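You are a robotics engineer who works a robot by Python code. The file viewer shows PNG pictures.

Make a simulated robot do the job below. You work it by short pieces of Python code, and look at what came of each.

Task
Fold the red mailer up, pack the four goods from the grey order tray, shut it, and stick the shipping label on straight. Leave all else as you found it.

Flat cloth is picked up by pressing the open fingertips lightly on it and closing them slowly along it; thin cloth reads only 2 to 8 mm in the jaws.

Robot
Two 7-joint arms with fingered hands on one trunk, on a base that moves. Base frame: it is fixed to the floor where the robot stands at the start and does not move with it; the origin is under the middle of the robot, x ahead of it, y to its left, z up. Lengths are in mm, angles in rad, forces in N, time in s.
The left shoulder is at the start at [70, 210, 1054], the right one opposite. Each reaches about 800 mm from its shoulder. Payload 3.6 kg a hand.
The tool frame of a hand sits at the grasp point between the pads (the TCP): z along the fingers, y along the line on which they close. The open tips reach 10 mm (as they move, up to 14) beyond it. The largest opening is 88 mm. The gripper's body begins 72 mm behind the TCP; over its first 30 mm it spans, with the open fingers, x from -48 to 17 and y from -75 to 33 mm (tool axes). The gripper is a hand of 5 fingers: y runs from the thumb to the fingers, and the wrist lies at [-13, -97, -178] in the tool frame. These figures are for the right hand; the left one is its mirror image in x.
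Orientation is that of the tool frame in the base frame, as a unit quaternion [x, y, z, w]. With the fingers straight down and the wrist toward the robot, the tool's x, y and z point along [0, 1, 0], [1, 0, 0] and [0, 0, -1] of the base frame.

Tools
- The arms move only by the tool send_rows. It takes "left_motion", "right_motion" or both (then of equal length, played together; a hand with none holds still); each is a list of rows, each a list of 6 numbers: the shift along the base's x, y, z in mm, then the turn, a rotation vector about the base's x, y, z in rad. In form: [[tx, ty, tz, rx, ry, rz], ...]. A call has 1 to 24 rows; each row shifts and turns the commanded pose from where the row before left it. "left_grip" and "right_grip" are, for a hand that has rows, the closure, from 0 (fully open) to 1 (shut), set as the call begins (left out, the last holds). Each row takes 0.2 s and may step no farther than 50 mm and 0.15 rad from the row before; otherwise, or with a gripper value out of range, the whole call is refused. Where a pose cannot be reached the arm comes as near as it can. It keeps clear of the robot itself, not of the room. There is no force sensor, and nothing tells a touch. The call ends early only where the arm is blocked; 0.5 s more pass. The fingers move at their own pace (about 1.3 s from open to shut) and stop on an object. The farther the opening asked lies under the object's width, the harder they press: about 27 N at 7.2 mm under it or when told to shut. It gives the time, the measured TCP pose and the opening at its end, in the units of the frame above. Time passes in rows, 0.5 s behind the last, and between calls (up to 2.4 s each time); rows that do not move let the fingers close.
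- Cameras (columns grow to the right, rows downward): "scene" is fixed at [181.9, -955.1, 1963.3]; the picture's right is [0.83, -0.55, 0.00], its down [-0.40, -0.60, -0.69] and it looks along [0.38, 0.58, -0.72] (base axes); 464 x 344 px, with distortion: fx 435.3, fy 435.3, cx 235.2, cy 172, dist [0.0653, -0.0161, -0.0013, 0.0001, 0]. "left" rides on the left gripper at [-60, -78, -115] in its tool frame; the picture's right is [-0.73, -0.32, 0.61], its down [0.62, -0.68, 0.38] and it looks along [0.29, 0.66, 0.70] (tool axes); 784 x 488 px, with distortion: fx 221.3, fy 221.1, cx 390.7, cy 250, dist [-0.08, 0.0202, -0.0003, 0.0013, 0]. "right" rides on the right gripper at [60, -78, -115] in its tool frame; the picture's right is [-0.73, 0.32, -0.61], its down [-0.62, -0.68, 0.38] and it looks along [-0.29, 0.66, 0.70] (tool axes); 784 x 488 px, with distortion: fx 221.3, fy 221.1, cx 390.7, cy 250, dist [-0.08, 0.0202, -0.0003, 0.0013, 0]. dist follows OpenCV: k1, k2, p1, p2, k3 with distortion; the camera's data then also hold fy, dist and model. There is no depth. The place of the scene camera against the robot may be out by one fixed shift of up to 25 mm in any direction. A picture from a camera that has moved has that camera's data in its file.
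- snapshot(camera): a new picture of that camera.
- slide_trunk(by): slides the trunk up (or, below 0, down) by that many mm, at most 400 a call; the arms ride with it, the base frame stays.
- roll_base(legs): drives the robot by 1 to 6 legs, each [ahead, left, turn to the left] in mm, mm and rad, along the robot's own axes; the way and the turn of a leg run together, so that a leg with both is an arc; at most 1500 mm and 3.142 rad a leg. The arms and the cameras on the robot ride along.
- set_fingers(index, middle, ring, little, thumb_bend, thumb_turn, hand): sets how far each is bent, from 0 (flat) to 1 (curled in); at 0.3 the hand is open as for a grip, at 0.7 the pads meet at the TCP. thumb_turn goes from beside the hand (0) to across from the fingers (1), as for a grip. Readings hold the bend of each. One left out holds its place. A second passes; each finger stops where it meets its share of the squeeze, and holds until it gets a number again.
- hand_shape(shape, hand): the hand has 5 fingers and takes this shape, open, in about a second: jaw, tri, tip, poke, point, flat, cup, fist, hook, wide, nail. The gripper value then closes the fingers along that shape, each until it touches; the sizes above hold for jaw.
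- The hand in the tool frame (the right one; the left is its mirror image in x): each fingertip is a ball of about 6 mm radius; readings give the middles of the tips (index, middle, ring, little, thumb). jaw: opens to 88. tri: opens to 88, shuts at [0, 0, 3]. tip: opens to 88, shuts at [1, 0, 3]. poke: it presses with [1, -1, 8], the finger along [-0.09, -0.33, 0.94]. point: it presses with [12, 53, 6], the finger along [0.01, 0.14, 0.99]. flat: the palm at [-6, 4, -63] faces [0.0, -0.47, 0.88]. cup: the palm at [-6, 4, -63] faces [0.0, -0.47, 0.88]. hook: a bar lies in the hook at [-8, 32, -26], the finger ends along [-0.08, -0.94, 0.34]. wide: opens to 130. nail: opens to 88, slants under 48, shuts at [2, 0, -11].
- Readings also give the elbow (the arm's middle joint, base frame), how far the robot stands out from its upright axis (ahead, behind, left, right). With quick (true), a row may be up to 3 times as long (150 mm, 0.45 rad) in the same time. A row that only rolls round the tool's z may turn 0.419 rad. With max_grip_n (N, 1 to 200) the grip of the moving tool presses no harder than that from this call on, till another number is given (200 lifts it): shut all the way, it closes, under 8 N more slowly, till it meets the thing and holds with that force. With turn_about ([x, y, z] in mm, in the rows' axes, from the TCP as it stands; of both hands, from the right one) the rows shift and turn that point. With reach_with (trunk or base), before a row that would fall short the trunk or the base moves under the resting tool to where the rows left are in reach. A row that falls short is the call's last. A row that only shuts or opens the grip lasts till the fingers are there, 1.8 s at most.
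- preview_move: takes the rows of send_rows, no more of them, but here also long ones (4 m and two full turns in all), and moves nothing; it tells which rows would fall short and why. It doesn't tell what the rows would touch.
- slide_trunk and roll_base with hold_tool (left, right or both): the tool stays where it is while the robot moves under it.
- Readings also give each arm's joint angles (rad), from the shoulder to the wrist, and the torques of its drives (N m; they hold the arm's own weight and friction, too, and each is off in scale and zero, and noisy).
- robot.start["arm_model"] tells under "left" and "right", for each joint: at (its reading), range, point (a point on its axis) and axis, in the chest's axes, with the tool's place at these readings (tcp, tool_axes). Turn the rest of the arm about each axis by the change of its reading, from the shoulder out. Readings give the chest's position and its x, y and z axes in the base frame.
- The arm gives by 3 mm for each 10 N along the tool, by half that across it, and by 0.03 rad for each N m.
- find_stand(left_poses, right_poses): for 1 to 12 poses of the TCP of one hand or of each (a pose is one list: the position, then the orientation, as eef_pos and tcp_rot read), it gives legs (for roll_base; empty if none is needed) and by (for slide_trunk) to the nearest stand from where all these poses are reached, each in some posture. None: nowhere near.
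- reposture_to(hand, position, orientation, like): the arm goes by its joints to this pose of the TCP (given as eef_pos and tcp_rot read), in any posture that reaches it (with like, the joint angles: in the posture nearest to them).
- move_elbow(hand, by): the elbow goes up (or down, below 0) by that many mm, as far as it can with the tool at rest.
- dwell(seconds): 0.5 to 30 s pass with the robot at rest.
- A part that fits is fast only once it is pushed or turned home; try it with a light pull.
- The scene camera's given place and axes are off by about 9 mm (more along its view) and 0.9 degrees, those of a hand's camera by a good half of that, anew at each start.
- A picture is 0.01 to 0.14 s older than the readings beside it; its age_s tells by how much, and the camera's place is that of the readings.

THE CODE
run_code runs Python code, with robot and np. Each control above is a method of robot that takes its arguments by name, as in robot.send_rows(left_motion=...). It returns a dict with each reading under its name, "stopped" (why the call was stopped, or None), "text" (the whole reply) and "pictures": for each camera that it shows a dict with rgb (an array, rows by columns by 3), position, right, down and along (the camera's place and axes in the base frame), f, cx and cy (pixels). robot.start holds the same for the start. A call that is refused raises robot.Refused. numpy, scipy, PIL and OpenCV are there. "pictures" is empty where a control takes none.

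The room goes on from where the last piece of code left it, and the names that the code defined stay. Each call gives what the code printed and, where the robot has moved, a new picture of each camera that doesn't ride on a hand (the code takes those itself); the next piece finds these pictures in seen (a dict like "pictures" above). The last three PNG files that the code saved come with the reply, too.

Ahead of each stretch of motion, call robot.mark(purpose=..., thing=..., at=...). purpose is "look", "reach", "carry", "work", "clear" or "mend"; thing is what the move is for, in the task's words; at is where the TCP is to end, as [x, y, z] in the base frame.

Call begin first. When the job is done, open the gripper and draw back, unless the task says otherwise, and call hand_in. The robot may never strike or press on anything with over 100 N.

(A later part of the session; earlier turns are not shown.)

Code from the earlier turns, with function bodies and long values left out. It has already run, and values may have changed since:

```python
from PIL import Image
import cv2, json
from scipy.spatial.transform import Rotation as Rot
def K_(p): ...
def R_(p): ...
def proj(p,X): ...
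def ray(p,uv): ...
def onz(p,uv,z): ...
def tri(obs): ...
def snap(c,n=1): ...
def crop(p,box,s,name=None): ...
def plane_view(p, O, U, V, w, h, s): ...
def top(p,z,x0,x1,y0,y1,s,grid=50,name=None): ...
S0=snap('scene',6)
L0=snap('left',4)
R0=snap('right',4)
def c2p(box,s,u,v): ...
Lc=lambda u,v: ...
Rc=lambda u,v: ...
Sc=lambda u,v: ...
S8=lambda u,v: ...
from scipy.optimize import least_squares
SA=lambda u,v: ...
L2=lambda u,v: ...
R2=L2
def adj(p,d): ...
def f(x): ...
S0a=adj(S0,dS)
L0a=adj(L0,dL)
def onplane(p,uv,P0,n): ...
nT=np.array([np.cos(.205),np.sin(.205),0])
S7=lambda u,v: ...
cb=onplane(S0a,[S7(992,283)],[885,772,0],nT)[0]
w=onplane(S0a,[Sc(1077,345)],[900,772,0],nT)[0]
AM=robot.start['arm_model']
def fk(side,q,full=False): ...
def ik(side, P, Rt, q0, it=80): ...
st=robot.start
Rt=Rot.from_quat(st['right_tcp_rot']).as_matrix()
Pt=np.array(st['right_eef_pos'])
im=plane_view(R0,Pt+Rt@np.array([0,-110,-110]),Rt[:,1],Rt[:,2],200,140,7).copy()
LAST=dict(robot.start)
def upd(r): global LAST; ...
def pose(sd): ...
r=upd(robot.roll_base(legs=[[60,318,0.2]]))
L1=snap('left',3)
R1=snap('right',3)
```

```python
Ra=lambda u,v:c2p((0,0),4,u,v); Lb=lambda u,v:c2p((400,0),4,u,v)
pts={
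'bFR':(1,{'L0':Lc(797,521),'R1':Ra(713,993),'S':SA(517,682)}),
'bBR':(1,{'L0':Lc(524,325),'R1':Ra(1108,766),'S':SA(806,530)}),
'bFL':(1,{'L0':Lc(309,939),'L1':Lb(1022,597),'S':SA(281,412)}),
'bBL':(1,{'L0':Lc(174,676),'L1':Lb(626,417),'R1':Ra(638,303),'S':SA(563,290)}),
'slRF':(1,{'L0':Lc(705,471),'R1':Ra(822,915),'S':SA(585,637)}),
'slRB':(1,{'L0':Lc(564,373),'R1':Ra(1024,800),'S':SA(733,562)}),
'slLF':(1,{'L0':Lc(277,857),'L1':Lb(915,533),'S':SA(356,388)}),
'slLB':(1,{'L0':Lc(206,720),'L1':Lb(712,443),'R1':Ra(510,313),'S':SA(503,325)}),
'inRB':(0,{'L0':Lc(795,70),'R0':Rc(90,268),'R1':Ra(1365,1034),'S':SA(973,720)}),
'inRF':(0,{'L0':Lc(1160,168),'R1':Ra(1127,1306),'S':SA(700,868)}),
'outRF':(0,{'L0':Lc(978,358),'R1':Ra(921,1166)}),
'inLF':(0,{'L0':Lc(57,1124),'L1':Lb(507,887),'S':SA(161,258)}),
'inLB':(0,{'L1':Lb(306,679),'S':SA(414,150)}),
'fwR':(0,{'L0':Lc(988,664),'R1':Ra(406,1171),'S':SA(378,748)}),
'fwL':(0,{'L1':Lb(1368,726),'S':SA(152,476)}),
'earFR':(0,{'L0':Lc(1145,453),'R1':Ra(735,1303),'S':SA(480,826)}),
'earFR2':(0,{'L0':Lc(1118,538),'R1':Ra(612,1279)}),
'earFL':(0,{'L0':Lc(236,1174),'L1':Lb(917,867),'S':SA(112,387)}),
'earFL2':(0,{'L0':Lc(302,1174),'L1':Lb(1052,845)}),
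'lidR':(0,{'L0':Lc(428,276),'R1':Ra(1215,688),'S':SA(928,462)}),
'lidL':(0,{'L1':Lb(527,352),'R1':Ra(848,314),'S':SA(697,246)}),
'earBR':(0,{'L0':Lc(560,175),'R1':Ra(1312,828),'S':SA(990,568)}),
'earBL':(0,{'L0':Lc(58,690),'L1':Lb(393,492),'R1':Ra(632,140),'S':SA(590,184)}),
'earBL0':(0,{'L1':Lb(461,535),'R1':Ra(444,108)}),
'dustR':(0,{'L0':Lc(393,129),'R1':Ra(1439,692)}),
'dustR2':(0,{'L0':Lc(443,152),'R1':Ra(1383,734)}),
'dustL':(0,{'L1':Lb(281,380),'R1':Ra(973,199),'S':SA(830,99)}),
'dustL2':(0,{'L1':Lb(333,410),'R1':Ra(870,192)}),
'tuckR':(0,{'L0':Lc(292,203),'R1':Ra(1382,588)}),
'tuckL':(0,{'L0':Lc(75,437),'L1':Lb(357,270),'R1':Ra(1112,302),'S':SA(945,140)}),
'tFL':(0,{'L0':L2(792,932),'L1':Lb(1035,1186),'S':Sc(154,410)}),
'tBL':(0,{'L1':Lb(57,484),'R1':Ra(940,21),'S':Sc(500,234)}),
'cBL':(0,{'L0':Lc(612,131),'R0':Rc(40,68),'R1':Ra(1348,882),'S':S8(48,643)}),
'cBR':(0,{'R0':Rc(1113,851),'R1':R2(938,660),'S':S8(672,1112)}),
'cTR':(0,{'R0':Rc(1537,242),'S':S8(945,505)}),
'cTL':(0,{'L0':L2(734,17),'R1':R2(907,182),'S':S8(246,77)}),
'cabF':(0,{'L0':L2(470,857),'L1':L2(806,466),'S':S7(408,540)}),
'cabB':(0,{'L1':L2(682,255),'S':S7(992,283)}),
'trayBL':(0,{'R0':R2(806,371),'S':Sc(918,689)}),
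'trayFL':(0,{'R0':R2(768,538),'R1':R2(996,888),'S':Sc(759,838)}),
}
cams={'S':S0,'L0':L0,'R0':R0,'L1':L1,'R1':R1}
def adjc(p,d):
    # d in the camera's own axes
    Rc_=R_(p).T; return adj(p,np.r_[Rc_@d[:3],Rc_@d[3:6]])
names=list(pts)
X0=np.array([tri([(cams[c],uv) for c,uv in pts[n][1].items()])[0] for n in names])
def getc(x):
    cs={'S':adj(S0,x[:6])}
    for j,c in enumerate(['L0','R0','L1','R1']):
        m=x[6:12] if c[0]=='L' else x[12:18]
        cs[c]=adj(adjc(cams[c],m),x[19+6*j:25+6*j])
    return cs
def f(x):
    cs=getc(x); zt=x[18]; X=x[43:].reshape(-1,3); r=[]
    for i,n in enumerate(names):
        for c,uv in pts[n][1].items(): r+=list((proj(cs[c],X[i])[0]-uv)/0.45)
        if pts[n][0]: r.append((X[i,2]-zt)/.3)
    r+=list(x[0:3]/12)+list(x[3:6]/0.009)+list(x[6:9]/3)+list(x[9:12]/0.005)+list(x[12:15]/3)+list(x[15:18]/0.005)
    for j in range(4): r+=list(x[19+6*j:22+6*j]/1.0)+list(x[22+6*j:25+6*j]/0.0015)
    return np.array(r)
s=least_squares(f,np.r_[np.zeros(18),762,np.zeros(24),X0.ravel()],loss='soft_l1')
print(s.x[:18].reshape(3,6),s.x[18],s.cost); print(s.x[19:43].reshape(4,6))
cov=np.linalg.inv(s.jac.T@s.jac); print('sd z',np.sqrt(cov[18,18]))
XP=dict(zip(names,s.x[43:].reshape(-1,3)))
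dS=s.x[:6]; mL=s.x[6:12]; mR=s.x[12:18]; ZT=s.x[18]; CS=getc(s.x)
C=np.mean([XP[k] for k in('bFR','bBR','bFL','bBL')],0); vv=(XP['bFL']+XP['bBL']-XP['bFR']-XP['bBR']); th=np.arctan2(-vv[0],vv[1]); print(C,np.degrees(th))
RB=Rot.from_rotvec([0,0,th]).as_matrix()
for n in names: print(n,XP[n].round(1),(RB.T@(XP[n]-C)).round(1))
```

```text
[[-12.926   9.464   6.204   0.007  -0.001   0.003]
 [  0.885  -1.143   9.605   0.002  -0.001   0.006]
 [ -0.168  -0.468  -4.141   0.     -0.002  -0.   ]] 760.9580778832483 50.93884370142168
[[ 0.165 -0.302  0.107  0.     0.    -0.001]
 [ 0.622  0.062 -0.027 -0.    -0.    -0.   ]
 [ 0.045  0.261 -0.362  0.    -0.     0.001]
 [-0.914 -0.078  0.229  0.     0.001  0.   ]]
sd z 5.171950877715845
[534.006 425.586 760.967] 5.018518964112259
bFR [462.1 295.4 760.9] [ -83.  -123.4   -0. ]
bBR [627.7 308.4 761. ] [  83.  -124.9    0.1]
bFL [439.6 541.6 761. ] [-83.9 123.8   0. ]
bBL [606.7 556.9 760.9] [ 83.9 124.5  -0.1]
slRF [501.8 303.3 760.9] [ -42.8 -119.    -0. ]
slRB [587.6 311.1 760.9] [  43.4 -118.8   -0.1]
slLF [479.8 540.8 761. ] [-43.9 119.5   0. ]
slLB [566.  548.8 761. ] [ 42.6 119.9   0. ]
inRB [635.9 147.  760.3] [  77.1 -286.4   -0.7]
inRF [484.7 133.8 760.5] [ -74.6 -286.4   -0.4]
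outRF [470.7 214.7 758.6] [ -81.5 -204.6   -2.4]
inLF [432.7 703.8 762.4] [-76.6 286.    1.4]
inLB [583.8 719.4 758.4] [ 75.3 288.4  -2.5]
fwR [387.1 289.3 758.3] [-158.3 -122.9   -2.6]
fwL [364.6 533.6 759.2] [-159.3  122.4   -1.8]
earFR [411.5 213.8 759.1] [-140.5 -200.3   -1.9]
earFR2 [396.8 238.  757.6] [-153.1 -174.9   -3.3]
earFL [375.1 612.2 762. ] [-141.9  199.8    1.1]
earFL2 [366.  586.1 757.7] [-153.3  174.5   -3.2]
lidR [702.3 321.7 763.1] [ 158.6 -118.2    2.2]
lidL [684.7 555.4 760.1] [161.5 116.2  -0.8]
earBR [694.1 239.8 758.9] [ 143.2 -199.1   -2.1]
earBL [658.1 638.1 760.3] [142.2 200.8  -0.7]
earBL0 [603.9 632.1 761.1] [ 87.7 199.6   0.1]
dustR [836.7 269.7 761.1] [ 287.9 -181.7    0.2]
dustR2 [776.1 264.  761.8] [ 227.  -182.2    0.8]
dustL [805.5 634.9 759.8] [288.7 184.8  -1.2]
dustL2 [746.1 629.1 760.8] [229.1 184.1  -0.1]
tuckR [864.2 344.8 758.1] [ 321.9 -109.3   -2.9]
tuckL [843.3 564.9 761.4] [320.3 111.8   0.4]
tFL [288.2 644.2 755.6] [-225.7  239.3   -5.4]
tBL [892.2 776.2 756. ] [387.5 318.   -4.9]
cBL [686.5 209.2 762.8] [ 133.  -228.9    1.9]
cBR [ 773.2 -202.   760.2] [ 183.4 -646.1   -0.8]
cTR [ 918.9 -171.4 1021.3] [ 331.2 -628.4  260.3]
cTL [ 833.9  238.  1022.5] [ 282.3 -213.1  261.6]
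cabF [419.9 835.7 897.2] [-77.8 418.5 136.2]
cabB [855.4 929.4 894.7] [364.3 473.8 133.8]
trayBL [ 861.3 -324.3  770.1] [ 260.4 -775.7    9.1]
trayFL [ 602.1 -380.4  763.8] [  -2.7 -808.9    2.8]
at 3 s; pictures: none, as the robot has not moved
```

```python
from scipy.spatial.transform import Slerp
D=np.radians
BOX={'C':np.array([534.0,425.6,760.0]),'th':D(5.05)}
def RBm(): return Rot.from_rotvec([0,0,BOX['th']]).as_matrix()
def W(p): return BOX['C']+np.array(p,float)@RBm().T
def Bf(P): return (np.array(P,float)-BOX['C'])@RBm()
def ori(yaw,pitch=0,roll=0,world=False):
    f=np.array([np.cos(D(yaw)),np.sin(D(yaw)),0]); w=np.array([0,0,1.]); p=D(pitch)
    z=-w*np.cos(p)+f*np.sin(p); y=f*np.cos(p)+w*np.sin(p); x=np.cross(y,z)
    Rm=Rot.from_rotvec(f*D(roll)).as_matrix()@np.c_[x,y,z]
    return Rm if world else RBm()@Rm
def at(pB,Rm,tip=(0,0,0)): return (W(pB)-Rm@np.array(tip,float),Rm)
# box model
HU,HV=83.5,124.5
def mir(P): return [(u,-v) for u,v in P]
earF=[(-86,HV),(-87,200),(-141,200),(-154,175),(-156,HV)]; earB=[(-u,v) for u,v in earF]
dust=[(162,114),(168,134),(182,155),(202,172),(228,184),(288,183),(319,114)]
PAN={'base':(None,None,None,[(-HU,-HV),(HU,-HV),(HU,HV),(-HU,HV)]),
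'front':('base',(-HU,0),(0,1),[(-HU,-HV),(-HU,HV),(-159,HV),(-159,10),(-150,0),(-159,-10),(-159,-HV)]),
'back':('base',(HU,0),(0,-1),[(HU,-HV),(HU,HV),(160,HV),(160,-HV)]),
'lid':('back',(160,0),(0,-1),[(160,-114),(160,114),(321,114),(321,-114)]),
'tuck':('lid',(321,0),(0,-1),[(321,-110),(321,110),(378,110),(391,96),(391,-96),(378,-110)])}
for sN,sg in(('L',1),('R',-1)):
    m=(lambda P:P) if sg>0 else mir
    PAN['eF'+sN]=('front',(0,sg*(HV-2)),(sg,0),m(earF)); PAN['eB'+sN]=('back',(0,sg*(HV-2)),(sg,0),m(earB))
    PAN['out'+sN]=('base',(0,sg*HV),(sg,0),m([(-82,HV),(82,HV),(82,204),(-82,204)]))
    PAN['sp'+sN]=('out'+sN,(0,sg*204),(sg,0),m([(-78,204),(78,204),(78,211),(-78,211)]))
    PAN['in'+sN]=('sp'+sN,(0,sg*211),(sg,0),m([(-76.5,211),(76.5,211),(76.5,287),(58,287),(58,290),(28,290),(28,287),(-28,287),(-28,290),(-58,290),(-58,287),(-76.5,287)]))
    PAN['du'+sN]=('lid',(0,sg*114),(sg,0),m(dust))
ANG={k:0. for k in PAN}
def ptf(n,A):
    par,hp,ax,_=PAN[n]
    if par is None: return np.eye(3),np.zeros(3)
    Rp,tp=ptf(par,A); Ri=Rot.from_rotvec(np.r_[ax,0]*D(A[n])).as_matrix(); h=np.r_[hp,0.]
    return Rp@Ri, Rp@(h-Ri@h)+tp
def ppt(n,uvw,A=None):
    Rm,t=ptf(n,A or ANG); q=np.atleast_2d(np.array(uvw,float))
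    if q.shape[1]==2: q=np.c_[q,np.zeros(len(q))]
    return q@Rm.T+t
def polys(A=None): return {n:W(ppt(n,PAN[n][3],A)) for n in PAN}
def hand_caps(sd,P,Rm,tips):
    s=1 if sd=='right' else -1; M=np.array([s,1,1.]); T=lambda p:P+Rm@(np.array(p,float)*M)
    tips=np.array(tips,float)*M; c=[]
    c.append(('wrist',T([-13,-97,-178]),T([-13,-80,-156]),45)); c.append(('flange',T([-13,-70,-142]),T([-13,-58,-126]),33))
    mcp=[(4,20,-60),(-10,22,-59),(-24,20,-60),(-38,16,-65)]
    for m_,x0 in zip(mcp,(0,-9,-18,-28)): c.append(('palm',T([x0,-40,-108]),T(m_),13))
    for i,m_ in enumerate(mcp):
        m_=np.array(m_,float); t=tips[i]; d=t-m_; Ld=np.linalg.norm(d); Lf=80 if i<3 else 66
        h=np.sqrt(max(0,(Lf/2)**2-(Ld/2)**2)); n=np.cross([1,0,0],d/Ld); n=-n/np.linalg.norm(n)
        k=m_+d/2+n*h*0.9
        c.append(('f%d'%i,T(m_),T(k),8)); c.append(('t%d'%i,T(k),T(t),6))
    b=np.array([0,-22,-72.]); t=tips[4]; d=t-b; Ld=np.linalg.norm(d); h=np.sqrt(max(0,40**2-(Ld/2)**2)); n=np.cross([1,0,0],d/Ld); k=b+d*0.6+n*h*0.8
    c.append(('thb',T(b),T(b+(k-b)*0.45),16)); c.append(('th',T(b),T(k),9)); c.append(('t4',T(k),T(t),6.5))
    c.append(('cam',T([60,-78,-115]),T([63,-86,-124]),22))
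    return c
def chest(): 
    return np.array(LAST['chest position'],float),np.array(LAST['chest axes'],float).T
def arm_ik(sd,P,Rm,q0=None):
    c,A=chest(); q,ep,er=ik(sd,A.T@(P-c),A.T@Rm,LAST[sd+'_joint angles'] if q0 is None else q0)
    pts=fk(sd,q,True)[2]@A.T+c
    return q,ep,er,pts
def segd(a,b,c,d,n=12):
    p=a+(b-a)*np.linspace(0,1,n)[:,None]; e=d-c; t=np.clip((p-c)@e/max(e@e,1e-9),0,1)
    return np.linalg.norm(p-(c+t[:,None]*e),axis=1).min()
def polyd(Q,poly):
    n=np.cross(poly[1]-poly[0],poly[-1]-poly[0]); n/=np.linalg.norm(n); e1=(poly[1]-poly[0]); e1/=np.linalg.norm(e1); e2=np.cross(n,e1)
    p2=np.c_[(poly-poly[0])@e1,(poly-poly[0])@e2].astype(np.float32); out=[]
    for q in Q:
        r=q-poly[0]; dd=-cv2.pointPolygonTest(p2,(float(r@e1),float(r@e2)),True); out.append(np.hypot(max(dd,0),r@n))
    return min(out)
def clear(caps,A=None,lim=12):
    out={}
    for n,pl in polys(A).items():
        for nm,a,b,r in caps:
            d=polyd(a+(b-a)*np.linspace(0,1,9)[:,None],pl)-r
            if d<lim: out[(nm,n)]=round(min(d,out.get((nm,n),99)))
    for nm,a,b,r in caps:
        d=min(a[2],b[2])-r-(BOX['C'][2]-3)
        if d<lim: out[(nm,'table')]=round(min(d,out.get((nm,'table'),99)))
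    return out
def hh(c1,c2):
    return min((round(segd(a,b,c,d)-r-s),n,m) for n,a,b,r in c1 for m,c,d,s in c2)
def armcaps(pts): return [('upper',pts[1],pts[3],55),('fore',pts[3],pts[5],45)]
def draw(scenes,name,sc=1.1,views=((1,2),(0,2),(1,0)),cen=(0,0,80)):
    rows=[]
    for A,capl in scenes:
        ims=[]
        for ax in views:
            im=np.full((440,560,3),255,np.uint8)
            def q(P):
                b=Bf(P)-cen; x=-b[1] if ax[0]==1 else b[0]
                return (int(280+x*sc),int(220-b[ax[1]]*sc))
            for caps,col in zip(capl,((60,60,220),(40,160,40))):
                ov=im.copy()
                for nm,a,b,r in caps: cv2.line(ov,q(a),q(b),col,max(1,int(2*r*sc)))
                im=cv2.addWeighted(im,.6,ov,.4,0)
            for n,pl in polys(A).items(): cv2.polylines(im,[np.array([q(p) for p in pl])],True,(220,0,0),1)
            cv2.rectangle(im,(0,0),(559,439),(0,0,0),1); ims.append(im)
        rows.append(np.hstack(ims))
    Image.fromarray(np.vstack(rows)).save(name)
def cal(c,p): return adj(p,dS) if c=='scene' else adjc(p,mL if c=='left' else mR)
def overlay(p,A=None,box=None,s=2,name=None,only=None,extra=()):
    H_,W_=p['rgb'].shape[:2]; box=box or (0,0,W_,H_); im=np.array(crop(p,box,s))
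    tf=lambda uv:((uv-box[:2]+0.5)*s-0.5)
    for n,pl in polys(A).items():
        if only is not None and n not in only: continue
        Q=np.vstack([a+(b-a)*np.linspace(0,1,8)[:,None] for a,b in zip(pl,np.roll(pl,-1,0))]); uv=proj(p,Q)
        ok=((Q-p['position'])@p['along'])/np.linalg.norm(Q-p['position'],axis=1)>0.35
        uv=tf(uv)
        for i in range(len(uv)-1):
            if ok[i] and ok[i+1]: cv2.line(im,tuple(uv[i].round().astype(int).tolist()),tuple(uv[i+1].round().astype(int).tolist()),(255,255,0),1,cv2.LINE_AA)
    for X in extra:
        cv2.circle(im,tuple(tf(proj(p,X))[0].round().astype(int).tolist()),4,(0,255,255),1)
    if name: Image.fromarray(im).save(name)
    return im
# motion
CMD={sd:pose(sd) for sd in('left','right')}
def mkrows(wl,wr,step=40,rstep=0.13,nmin=1):
    ways={sd:[CMD[sd]]+list(w) for sd,w in(('left',wl),('right',wr)) if w}
    ns=len(next(iter(ways.values())))-1; assert all(len(w)-1==ns for w in ways.values())
    rows={sd:[] for sd in ways}
    for i in range(ns):
        n=nmin
        for w in ways.values():
            n=max(n,int(np.ceil(np.linalg.norm(w[i+1][0]-w[i][0])/step-1e-6)),int(np.ceil(np.linalg.norm(Rot.from_matrix(w[i+1][1]@w[i][1].T).as_rotvec())/rstep-1e-6)))
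        for sd,w in ways.items():
            rows[sd]+=[list(map(float,np.r_[(w[i+1][0]-w[i][0])/n,Rot.from_matrix(w[i+1][1]@w[i][1].T).as_rotvec()/n]))]*n
    return rows
def err(sd):
    P,Rm=pose(sd); return (RBm().T@(P-CMD[sd][0])).round(1),np.degrees(RBm().T@Rot.from_matrix(Rm@CMD[sd][1].T).as_rotvec()).round(1)
def tipsB(sd):
    P,Rm=pose(sd); return Bf(P+np.array(LAST[sd+'_fingertips'])@Rm.T).round(1)
def rep(sds=('left','right')):
    for sd in sds: print(sd,'B',Bf(pose(sd)[0]).round(1),'err',*err(sd),'open',LAST[sd+'_opening'],'q',LAST[sd+'_joint angles'])
def move(L=None,R=None,lg=None,rg=None,step=40,rstep=0.13,nmin=1,prev=False,quiet=False,**kw):
    rows=mkrows(L,R,step,rstep,nmin); n=len(next(iter(rows.values())))
    if prev:
        r=robot.preview_move(**{sd+'_motion':v[:24] for sd,v in rows.items()}); print(n,'rows;',r['text']); return r
    for k in range(0,n,24):
        a={sd+'_motion':v[k:k+24] for sd,v in rows.items()}
        if k==0:
            if lg is not None: a['left_grip']=lg
            if rg is not None: a['right_grip']=rg
        r=upd(robot.send_rows(**a,**kw))
        for sd,v in rows.items():
            P,Rm=CMD[sd]
            for row in v[k:k+24]: P=P+row[:3]; Rm=Rot.from_rotvec(row[3:]).as_matrix()@Rm
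            CMD[sd]=(P,Rm)
        if r['stopped']:
            print('STOPPED',r['stopped']); print(r['text'][-600:]); break
    if not quiet: rep(list(rows))
    return r
SHUT={'right':[[5,6,3],[-9,6,3],[-23,6,0],[-36,8,-10],[0,-7,3]]}; SHUT['left']=(np.array(SHUT['right'])*[-1,1,1]).tolist()
OPEN={sd:robot.start[sd+'_fingertips'] for sd in('left','right')}
hold=at([10,-55,0],ori(45),(0,0,9))
wk=at([-172,45,45],ori(-8,25),(0,-28,0))
for sd,w in(('right',hold),('left',wk)): print(sd,arm_ik(sd,*w)[:3])
cR=hand_caps('right',*hold,SHUT['right']); cL=hand_caps('left',*wk,OPEN['left'])
A=dict(ANG,front=120); wk2=at([-66,45,60],ori(-8,25),(0,-28,0)); cL2=hand_caps('left',*wk2,OPEN['left'])
print(hh(cR,cL),hh(cR,cL2),clear(cR,A))
draw([(ANG,[cL,cR]),(A,[cL2,cR])],'a.png')
overlay(CS['R1'],box=(0,0,380,340),s=3,name='b.png')
move(L=[wk],R=[at([10,-55,25],ori(45),(0,0,9))],prev=True);
```

```text
right (array([-1.152,  2.566,  0.726,  1.963,  0.882, -0.408,  1.212]), np.float64(34.3851389035642), np.float64(0.03098931560434528))
left (array([-1.152,  2.566,  0.822,  2.513,  0.305, -1.414,  2.096]), np.float64(81.39740693094697), np.float64(0.10628417438056684))
(75, 'cam', 'f0') (55, 'palm', 't0') {('t0', 'base'): 0, ('t1', 'base'): 0, ('t2', 'base'): 3, ('t4', 'base'): 0, ('t0', 'table'): 3, ('t1', 'table'): 3, ('t2', 'table'): 6, ('t4', 'table'): 2}
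11 rows; left hand would fall short: row 3, 4, 5, 6, 7, 8, 9, 10, 11 (row 3: joint 4 at its end (1 is at the shoulder); short by 4.0 mm and 0.0 rad; the last pose is in reach with the trunk moved by 50.0 mm; with reach_with the robot looks for a place from which the rows are in reach)
right hand would fall short: row 11 (row 11: joint 1, 2 at its end (1 is at the shoulder); short by 21.0 mm and 0.035 rad; another posture of the arm reaches the last pose; with reach_with the robot looks for a place from which the rows are in reach)
left fingertips at the last pose, as now bent (base frame): [[426.0, 446.0, 835.0], [428.0, 459.0, 835.0], [427.0, 473.0, 837.0], [419.0, 487.0, 851.0], [336.0, 455.0, 794.0]]
right fingertips at the last pose, as now bent (base frame): [[575.0, 411.0, 793.0], [587.0, 403.0, 792.0], [597.0, 394.0, 795.0], [606.0, 384.0, 811.0], [516.0, 332.0, 794.0]]
at 3 s; pictures: scene, a.png, b.png
```

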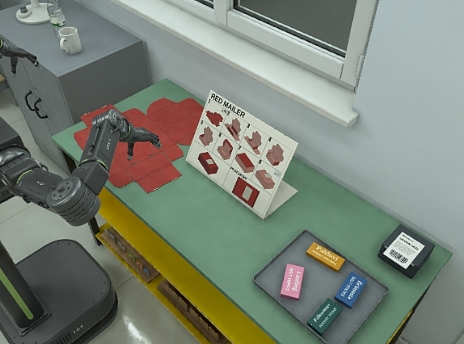

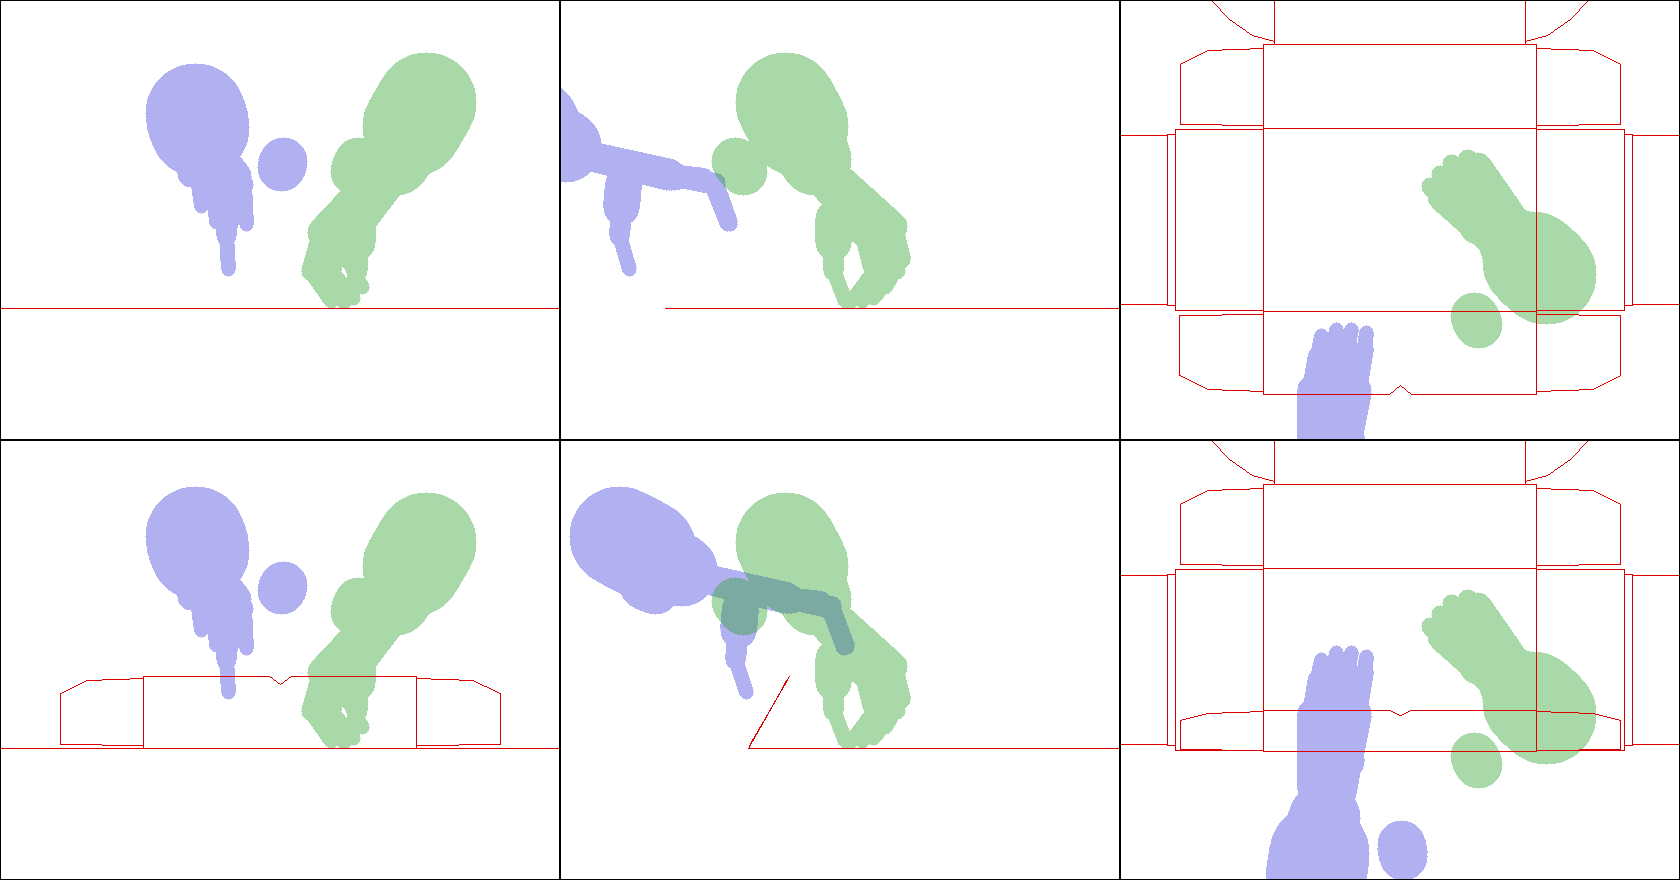

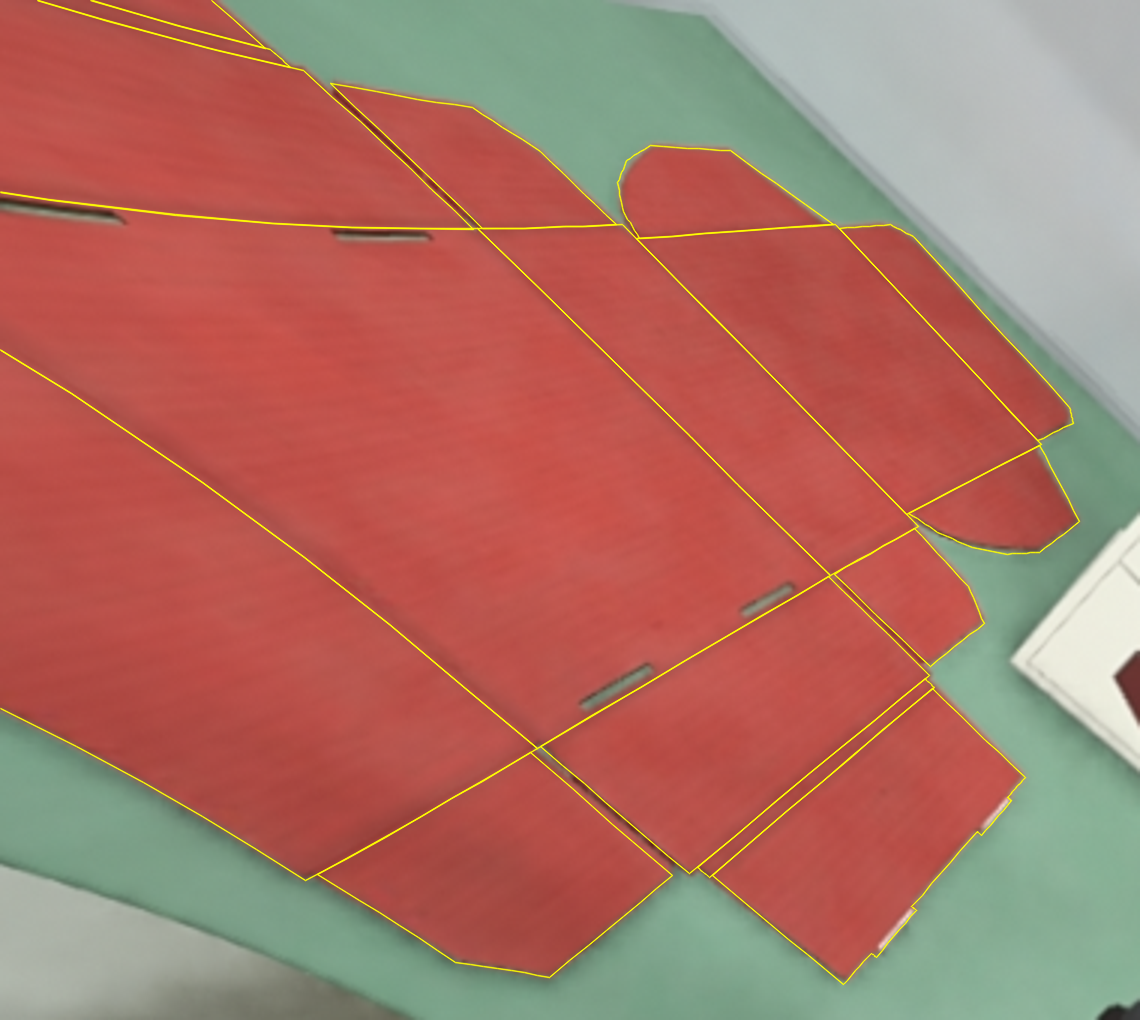

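```python
rng=np.random.default_rng(0)
def sols(sd,P,Rm,dz=0,dx=0,n=40):
    c,A=chest(); c=c+[0,0,dz]+A[:,0]*dx; out=[]
    rg=np.array(AM[sd]['range'])
    for i in range(n):
        q0=np.array([rng.uniform(-.8,1.6),rng.uniform(0,1.4),rng.uniform(-1,1.5),rng.uniform(.8,2.2),rng.uniform(-1.5,1.5),rng.uniform(-1,1),rng.uniform(-1,1)])
        q,ep,er=ik(sd,A.T@(P-c),A.T@Rm,q0,40)
        if ep<1 and er<.01:
            pts=fk(sd,q,True)[2]; mg=np.minimum(q-rg[:,0],rg[:,1]-q).min()
            out.append((mg,q,pts[3]))
    out.sort(key=lambda t:-t[0]); return out
def show(nm,sd,w,dz=0,dx=0,k=2):
    o=sols(sd,*w,dz,dx,24); print(nm,sd,dz,dx,len(o),[ (round(m,2),q.round(2).tolist(),e.round().tolist()) for m,q,e in o[:k]])
for dz in(0,100,170):
    show('hold','right',hold,dz); show('scoop','left',at([-172,45,3],ori(-25,25),(0,-28,0)),dz); show('push','left',at([-66,45,60],ori(-25,25),(0,-28,0)),dz)
    show('lidscoop','left',at([190,160,3],ori(70,0),(0,28,0)),dz,110)
    show('lidup','left',at([83,150,110],ori(0,90,0)@Rot.from_rotvec([0,0,-np.pi/2]).as_matrix(),(0,28,0)),dz,110)
    show('roll','right',at([0,-124,60],ori(90,10)),dz,110); show('flap','right',at([-70,-200,5],ori(45,45),(0,-50,0)),dz,110)
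```

```text
hold right 0 0 15 [(np.float64(0.44), [1.2, 0.7, -1.46, 1.86, 0.92, -0.97, 0.6], [307.0, -385.0, -88.0]), (np.float64(0.26), [0.93, 0.63, -1.11, 1.86, 0.84, -1.15, 0.43], [288.0, -371.0, -146.0])]
scoop left 0 0 21 [(np.float64(0.01), [-0.37, -0.03, -0.29, 2.51, 0.22, -1.13, -0.35], [-14.0, 194.0, -296.0]), (np.float64(0.01), [-0.43, -0.32, -0.18, 2.51, 0.27, -1.21, -0.68], [-27.0, 110.0, -275.0])]
push left 0 0 18 [(np.float64(0.24), [0.41, 0.5, -0.66, 2.27, 0.32, -1.17, 0.44], [200.0, 341.0, -246.0]), (np.float64(0.24), [0.4, 0.5, -0.66, 2.27, 0.32, -1.17, 0.44], [200.0, 340.0, -246.0])]
lidscoop left 0 110 3 [(np.float64(0.01), [1.71, 0.11, -2.23, 1.22, -1.74, 1.4, -0.88], [376.0, 220.0, 26.0]), (np.float64(0.0), [1.86, -0.06, -2.57, 1.22, -1.42, 1.17, -0.88], [368.0, 177.0, 65.0])]
lidup left 0 110 22 [(np.float64(0.09), [-0.17, -0.31, -0.42, 2.05, 1.59, 0.83, -0.57], [46.0, 104.0, -288.0]), (np.float64(0.09), [-0.17, -0.32, -0.42, 2.04, -1.56, -0.83, 2.58], [45.0, 103.0, -288.0])]
roll right 0 110 18 [(np.float64(0.34), [0.87, 1.13, -1.04, 2.17, 1.72, -0.93, -0.63], [197.0, -477.0, -88.0]), (np.float64(0.34), [1.85, 1.11, -2.18, 2.17, -1.04, 0.52, 2.29], [225.0, -475.0, 28.0])]
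flap right 0 110 24 [(np.float64(0.04), [-0.72, 0.38, 0.26, 2.47, 1.48, -0.62, -0.99], [-94.0, -332.0, -231.0]), (np.float64(0.04), [-0.72, 0.4, 0.26, 2.47, 1.48, -0.61, -0.99], [-94.0, -336.0, -229.0])]
hold right 100 0 23 [(np.float64(0.7), [1.29, 0.61, -1.86, 1.69, 0.75, -0.64, 0.85], [324.0, -363.0, -83.0]), (np.float64(0.47), [0.78, 0.58, -1.17, 1.68, 0.7, -0.94, 0.38], [267.0, -357.0, -185.0])]
scoop left 100 0 21 [(np.float64(0.29), [-0.49, -0.08, -0.2, 2.22, 0.4, -0.79, -0.64], [-50.0, 180.0, -283.0]), (np.float64(0.29), [-0.42, 0.19, -0.35, 2.22, 0.23, -0.7, -0.24], [-28.0, 257.0, -288.0])]
push left 100 0 18 [(np.float64(0.43), [0.08, 0.32, -0.51, 2.09, 0.24, -0.9, 0.12], [118.0, 293.0, -292.0]), (np.float64(0.43), [0.14, 0.41, -0.6, 2.09, 0.21, -0.88, 0.25], [133.0, 317.0, -281.0])]
lidscoop left 100 110 4 [(np.float64(0.03), [1.4, 0.08, -2.09, 0.99, 1.14, -1.38, 2.24], [369.0, 209.0, -67.0]), (np.float64(0.01), [1.38, 0.09, -2.06, 0.99, -2.04, 1.4, -0.91], [369.0, 211.0, -71.0])]
lidup left 100 110 18 [(np.float64(0.31), [-0.08, -0.0, -0.59, 1.77, 1.59, 1.11, -0.15], [70.0, 193.0, -307.0]), (np.float64(0.09), [-0.22, -0.31, -0.31, 1.77, 1.28, 0.76, -0.09], [32.0, 108.0, -288.0])]
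roll right 100 110 19 [(np.float64(0.49), [0.5, 0.99, -0.87, 2.02, 1.55, -0.92, -0.81], [175.0, -454.0, -156.0]), (np.float64(0.49), [0.75, 1.07, -1.19, 2.02, 1.65, -0.76, -0.82], [194.0, -466.0, -119.0])]
flap right 100 110 24 [(np.float64(0.36), [-0.66, 0.19, 0.21, 2.15, 1.7, -0.74, -1.5], [-93.0, -275.0, -254.0]), (np.float64(0.36), [-0.67, 0.23, 0.19, 2.15, 1.73, -0.7, -1.5], [-94.0, -285.0, -251.0])]
hold right 170 0 21 [(np.float64(0.82), [1.06, 0.55, -1.74, 1.49, 0.65, -0.57, 0.75], [308.0, -346.0, -140.0]), (np.float64(0.81), [1.0, 0.55, -1.66, 1.49, 0.66, -0.6, 0.68], [300.0, -347.0, -151.0])]
scoop left 170 0 22 [(np.float64(0.53), [-0.42, 0.16, -0.34, 1.98, 0.36, -0.48, -0.41], [-30.0, 249.0, -289.0]), (np.float64(0.53), [-0.4, 0.21, -0.38, 1.98, 0.28, -0.46, -0.28], [-24.0, 265.0, -288.0])]
push left 170 0 24 [(np.float64(0.61), [-0.01, 0.25, -0.47, 1.9, 0.26, -0.68, -0.04], [91.0, 273.0, -300.0]), (np.float64(0.61), [0.02, 0.3, -0.53, 1.9, 0.22, -0.67, 0.06], [99.0, 288.0, -296.0])]
lidscoop left 170 110 23 [(np.float64(0.13), [1.18, -0.03, -2.01, 0.67, -2.14, 1.28, -1.0], [347.0, 175.0, -128.0]), (np.float64(0.08), [0.69, -0.31, -0.09, 0.67, -0.83, -1.33, 1.54], [278.0, 115.0, -205.0])]
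lidup left 170 110 13 [(np.float64(0.32), [-0.1, -0.08, -0.49, 1.51, 1.38, 1.03, 0.13], [65.0, 172.0, -305.0]), (np.float64(0.24), [-0.14, -0.16, -0.4, 1.51, 1.27, 0.94, 0.16], [55.0, 150.0, -302.0])]
roll right 170 110 19 [(np.float64(0.66), [0.55, 0.96, -1.1, 1.86, 1.61, -0.74, -0.99], [183.0, -446.0, -162.0]), (np.float64(0.66), [0.96, 1.01, -1.63, 1.86, 1.83, -0.5, -1.05], [223.0, -454.0, -109.0])]
flap right 170 110 24 [(np.float64(0.63), [-0.39, 0.95, -0.62, 1.88, 0.68, 0.45, -0.17], [18.0, -450.0, -187.0]), (np.float64(0.63), [-0.49, 0.85, -0.45, 1.88, 0.35, 0.38, 0.11], [-8.0, -432.0, -200.0])]
at 3 s; pictures: none, as the robot has not moved
```

```python
preR=at([10,-60,75],ori(45),(0,0,9)); preL=at([-185,45,65],ori(-20,25),(0,-28,0))
def near(sd,w,qn,dz=0):
    c,A=chest(); c=c+[0,0,dz]; return ik(sd,A.T@(w[0]-c),A.T@w[1],qn)
qR=near('right',preR,[0.7,0.65,-1.1,1.7,0.7,-0.9,0.3],150); qL=near('left',preL,[-0.35,0.45,-0.5,2.15,0.2,-0.6,0],150); print(qR,qL)
c,A=chest(); c=c+[0,0,150]
for sd,q in(('right',qR[0]),('left',qL[0])):
    q0=np.array(LAST[sd+'_joint angles'])
    for t in np.linspace(0,1,7):
        P,Rm,pts,_=fk(sd,q0+(q-q0)*t,True); print(sd,(A@P+c).round(),(A@pts[5]+c).round(),(A@pts[3]+c).round())
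```

```text
(array([ 0.761,  0.596, -1.088,  1.746,  0.721, -1.021,  0.351]), np.float64(0.018560431693482104), np.float64(1.5398121742981053e-05)) (array([-0.44 ,  0.254, -0.433,  2.294, -0.02 , -0.709,  0.052]), np.float64(0.0010560784774208756), np.float64(2.1897900197638743e-06))
right [ 494.  117. 1136.] [ 402.   85. 1314.] [ 223. -146. 1309.]
right [ 527.   89. 1097.] [ 433.   43. 1271.] [ 226. -162. 1241.]
right [ 552.   88. 1038.] [ 462.   30. 1210.] [ 240. -158. 1174.]
right [568. 123. 973.] [ 488.   52. 1146.] [ 265. -134. 1114.]
right [574. 188. 914.] [ 507.  109. 1088.] [ 297.  -94. 1066.]
right [568. 274. 870.] [ 511.  191. 1046.] [ 331.  -39. 1034.]
right [549. 367. 844.] [ 497.  284. 1022.] [ 362.   25. 1020.]
left [ 308.  817. 1128.] [ 210.  810. 1306.] [ -52.  832. 1178.]
left [ 286.  855. 1039.] [ 196.  831. 1219.] [ -84.  811. 1134.]
left [268. 850. 944.] [ 182.  822. 1126.] [-105.  780. 1085.]
left [266. 799. 859.] [ 177.  779. 1041.] [-113.  740. 1035.]
left [288. 707. 802.] [185. 704. 977.] [-107.  694.  989.]
left [328. 584. 791.] [201. 607. 947.] [-90. 641. 950.]
left [370. 448. 837.] [216. 502. 957.] [-62. 586. 922.]
at 3 s; pictures: none, as the robot has not moved
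```

```python
def repost(sd,w,q):
    r=upd(robot.reposture_to(hand=sd,position=w[0].round(1).tolist(),orientation=Rot.from_matrix(w[1]).as_quat().round(5).tolist(),like=[float(x) for x in q]))
    CMD[sd]=(w[0].copy(),w[1].copy()); print(r['stopped']); rep([sd]); return r
preL=at([-180,45,120],ori(-20,25),(0,-28,0)); qL=near('left',preL,qL[0],150)
robot.mark(purpose='reach',thing='red mailer',at=preR[0].round().tolist())
upd(robot.slide_trunk(by=150))
repost('right',preR,qR[0])
robot.mark(purpose='reach',thing='red mailer front wall',at=preL[0].round().tolist())
repost('left',preL,qL[0])
r=upd(robot.hand_shape(shape='nail',hand='left')); print(r['text'])
def look(n=2,s=2,A=None,ov=True,cs=('left','right')):
    global PL,PR
    PL=cal('left',snap('left',n)); PR=cal('right',snap('right',n))
    for c,p in(('left',PL),('right',PR)):
        if c in cs: overlay(p,A,s=s,name=c[0]+'.png',only=None if ov else [])
look()
```

```text
None
right B [ 10.7 -60.2  82. ] err [ 0.7 -0.2 -2. ] [-0.  -0.1 -0. ] open 87.9 q [0.737, 0.588, -1.054, 1.756, 0.709, -1.038, 0.335]
None
left B [-156.    36.3  132.4] err [ 0.1 -0.   0.6] [ 0.1 -0.   0.2] open 87.5 q [-0.382, 0.229, -0.436, 2.45, -0.005, -0.925, 0.042]
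clock: 12.7
left_eef_pos: [375.4, 448.1, 892.4]
left_tcp_rot: [0.774, 0.596, 0.133, 0.171]
left_opening: 87.9
left_shape: nail
left_bend: [0.31, 0.92, 0.93, 0.92, 0.33, 0.97]
left_fingertips: [[0.6, 49.1, 1.9], [8.7, -2.4, -37.9], [20.8, -7.1, -42.6], [31.2, -7.3, -47.3], [-0.9, -49.8, 0.8]]
left_joint angles: [-0.382, 0.229, -0.435, 2.45, -0.005, -0.925, 0.042]
left_joint torques: [1.15, -0.8, 0.14, 5.35, 0.1, 0.67, 0.02]
left_elbow: [-44.6, 580.0, 917.6]
right_eef_pos: [549.9, 365.5, 844.7]
right_tcp_rot: [0.342, 0.94, 0.001, 0.0]
right_opening: 87.9
right_shape: jaw
right_bend: [0.3, 0.3, 0.3, 0.3, 0.3, 0.97]
right_fingertips: [[4.5, 49.0, 1.9], [-8.9, 50.2, 3.8], [-23.2, 49.7, 0.4], [-35.5, 48.8, -16.5], [-0.5, -50.4, 0.3]]
right_joint angles: [0.737, 0.588, -1.054, 1.754, 0.71, -1.038, 0.333]
right_joint torques: [12.03, 0.76, 5.11, 3.43, 0.03, 0.57, -0.05]
right_elbow: [357.4, 27.5, 1013.1]
trunk travel left (down, up): [-740.0, 200.0]
robot x, y, heading: [29.3, 326.0, 0.204]
stands out: [589.0, 267.0, 335.0, 435.0]
chest position: [30.8, 322.5, 1205.2]
chest axes: [[0.9785, 0.2064, -0.0017], [-0.2064, 0.9785, 0.0002], [0.0017, 0.0001, 1.0]]
at 13 s; pictures: scene, l.png, r.png
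```

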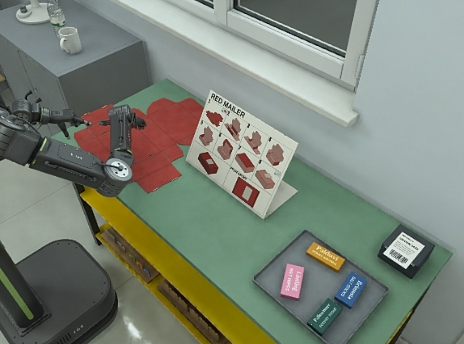

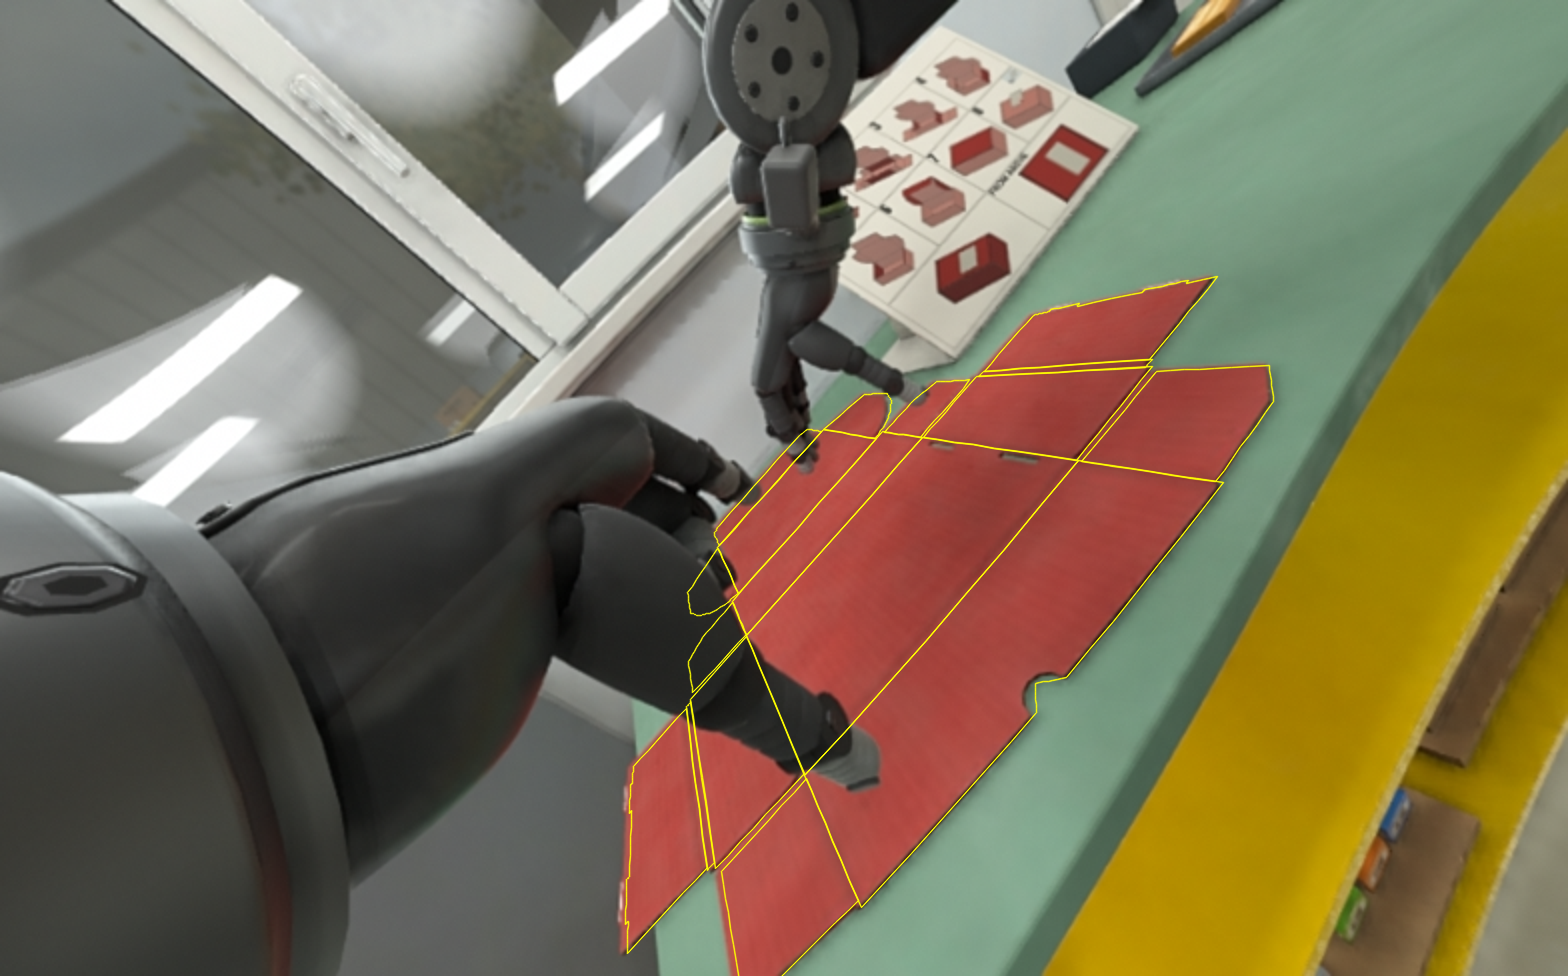

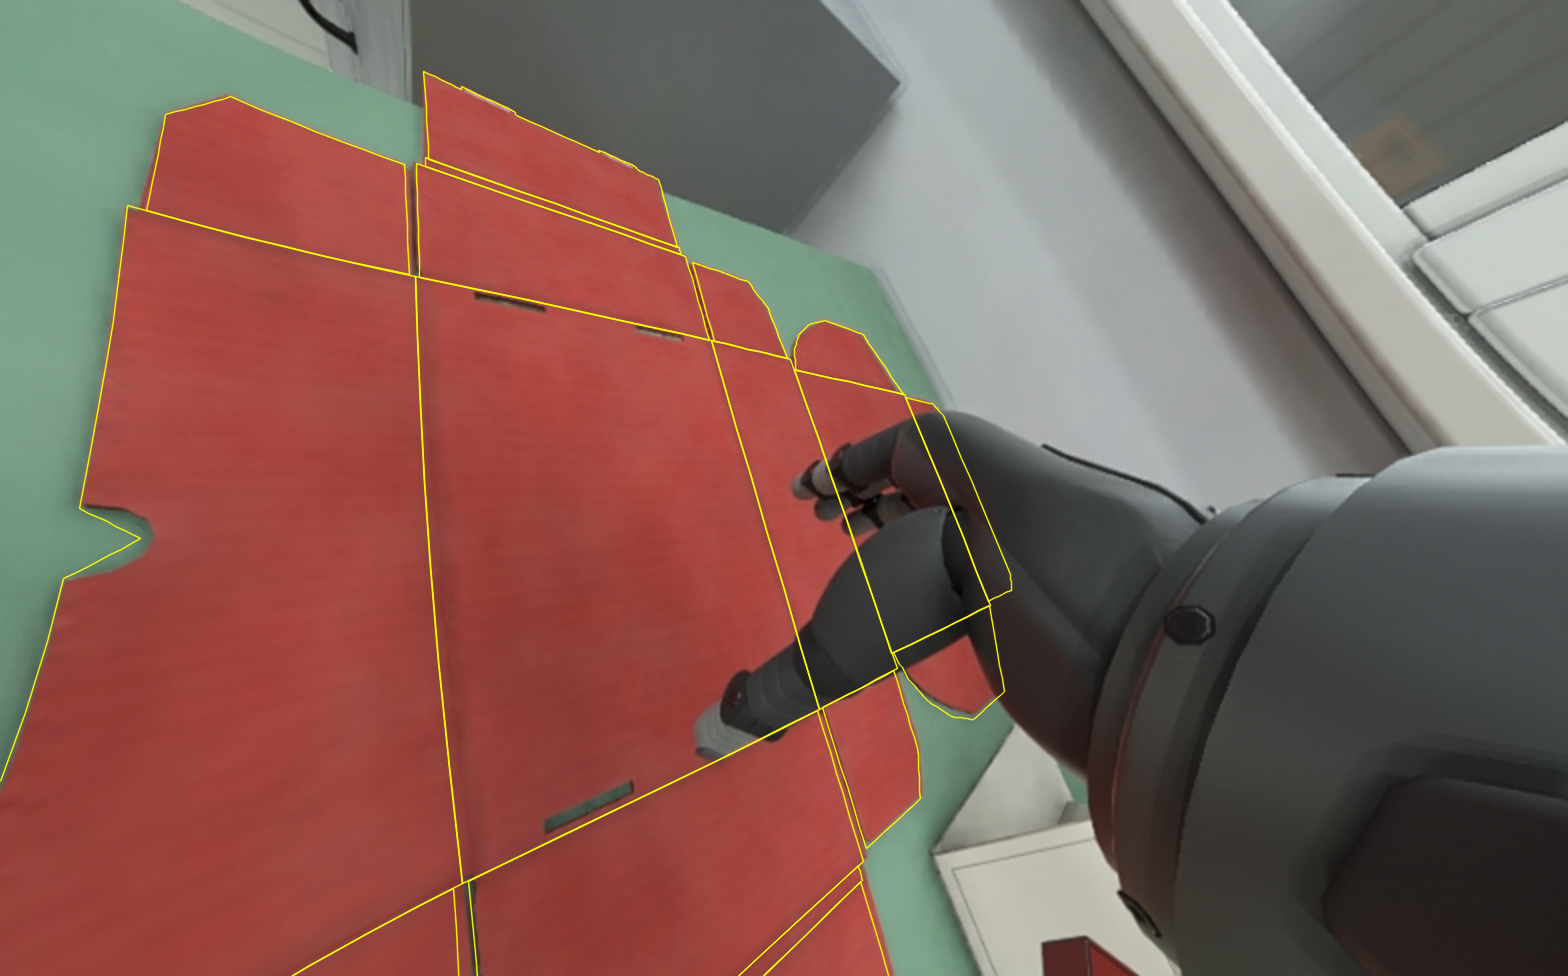

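```python
L2_=snap('left',4); R2_=snap('right',4)
a=crop(L2_,(390,330,460,410),10); b=crop(L0,(390,330,460,410),10)
im=Image.new('RGB',(1400,800)); im.paste(a,(0,0)); im.paste(b,(700,0)); im.save('a.png')
crop(L2_,(290,120,660,488),4,'b.png'); crop(R2_,(20,20,500,488),3,'c.png')
```

```text
at 13 s; pictures: a.png, b.png, c.png
```

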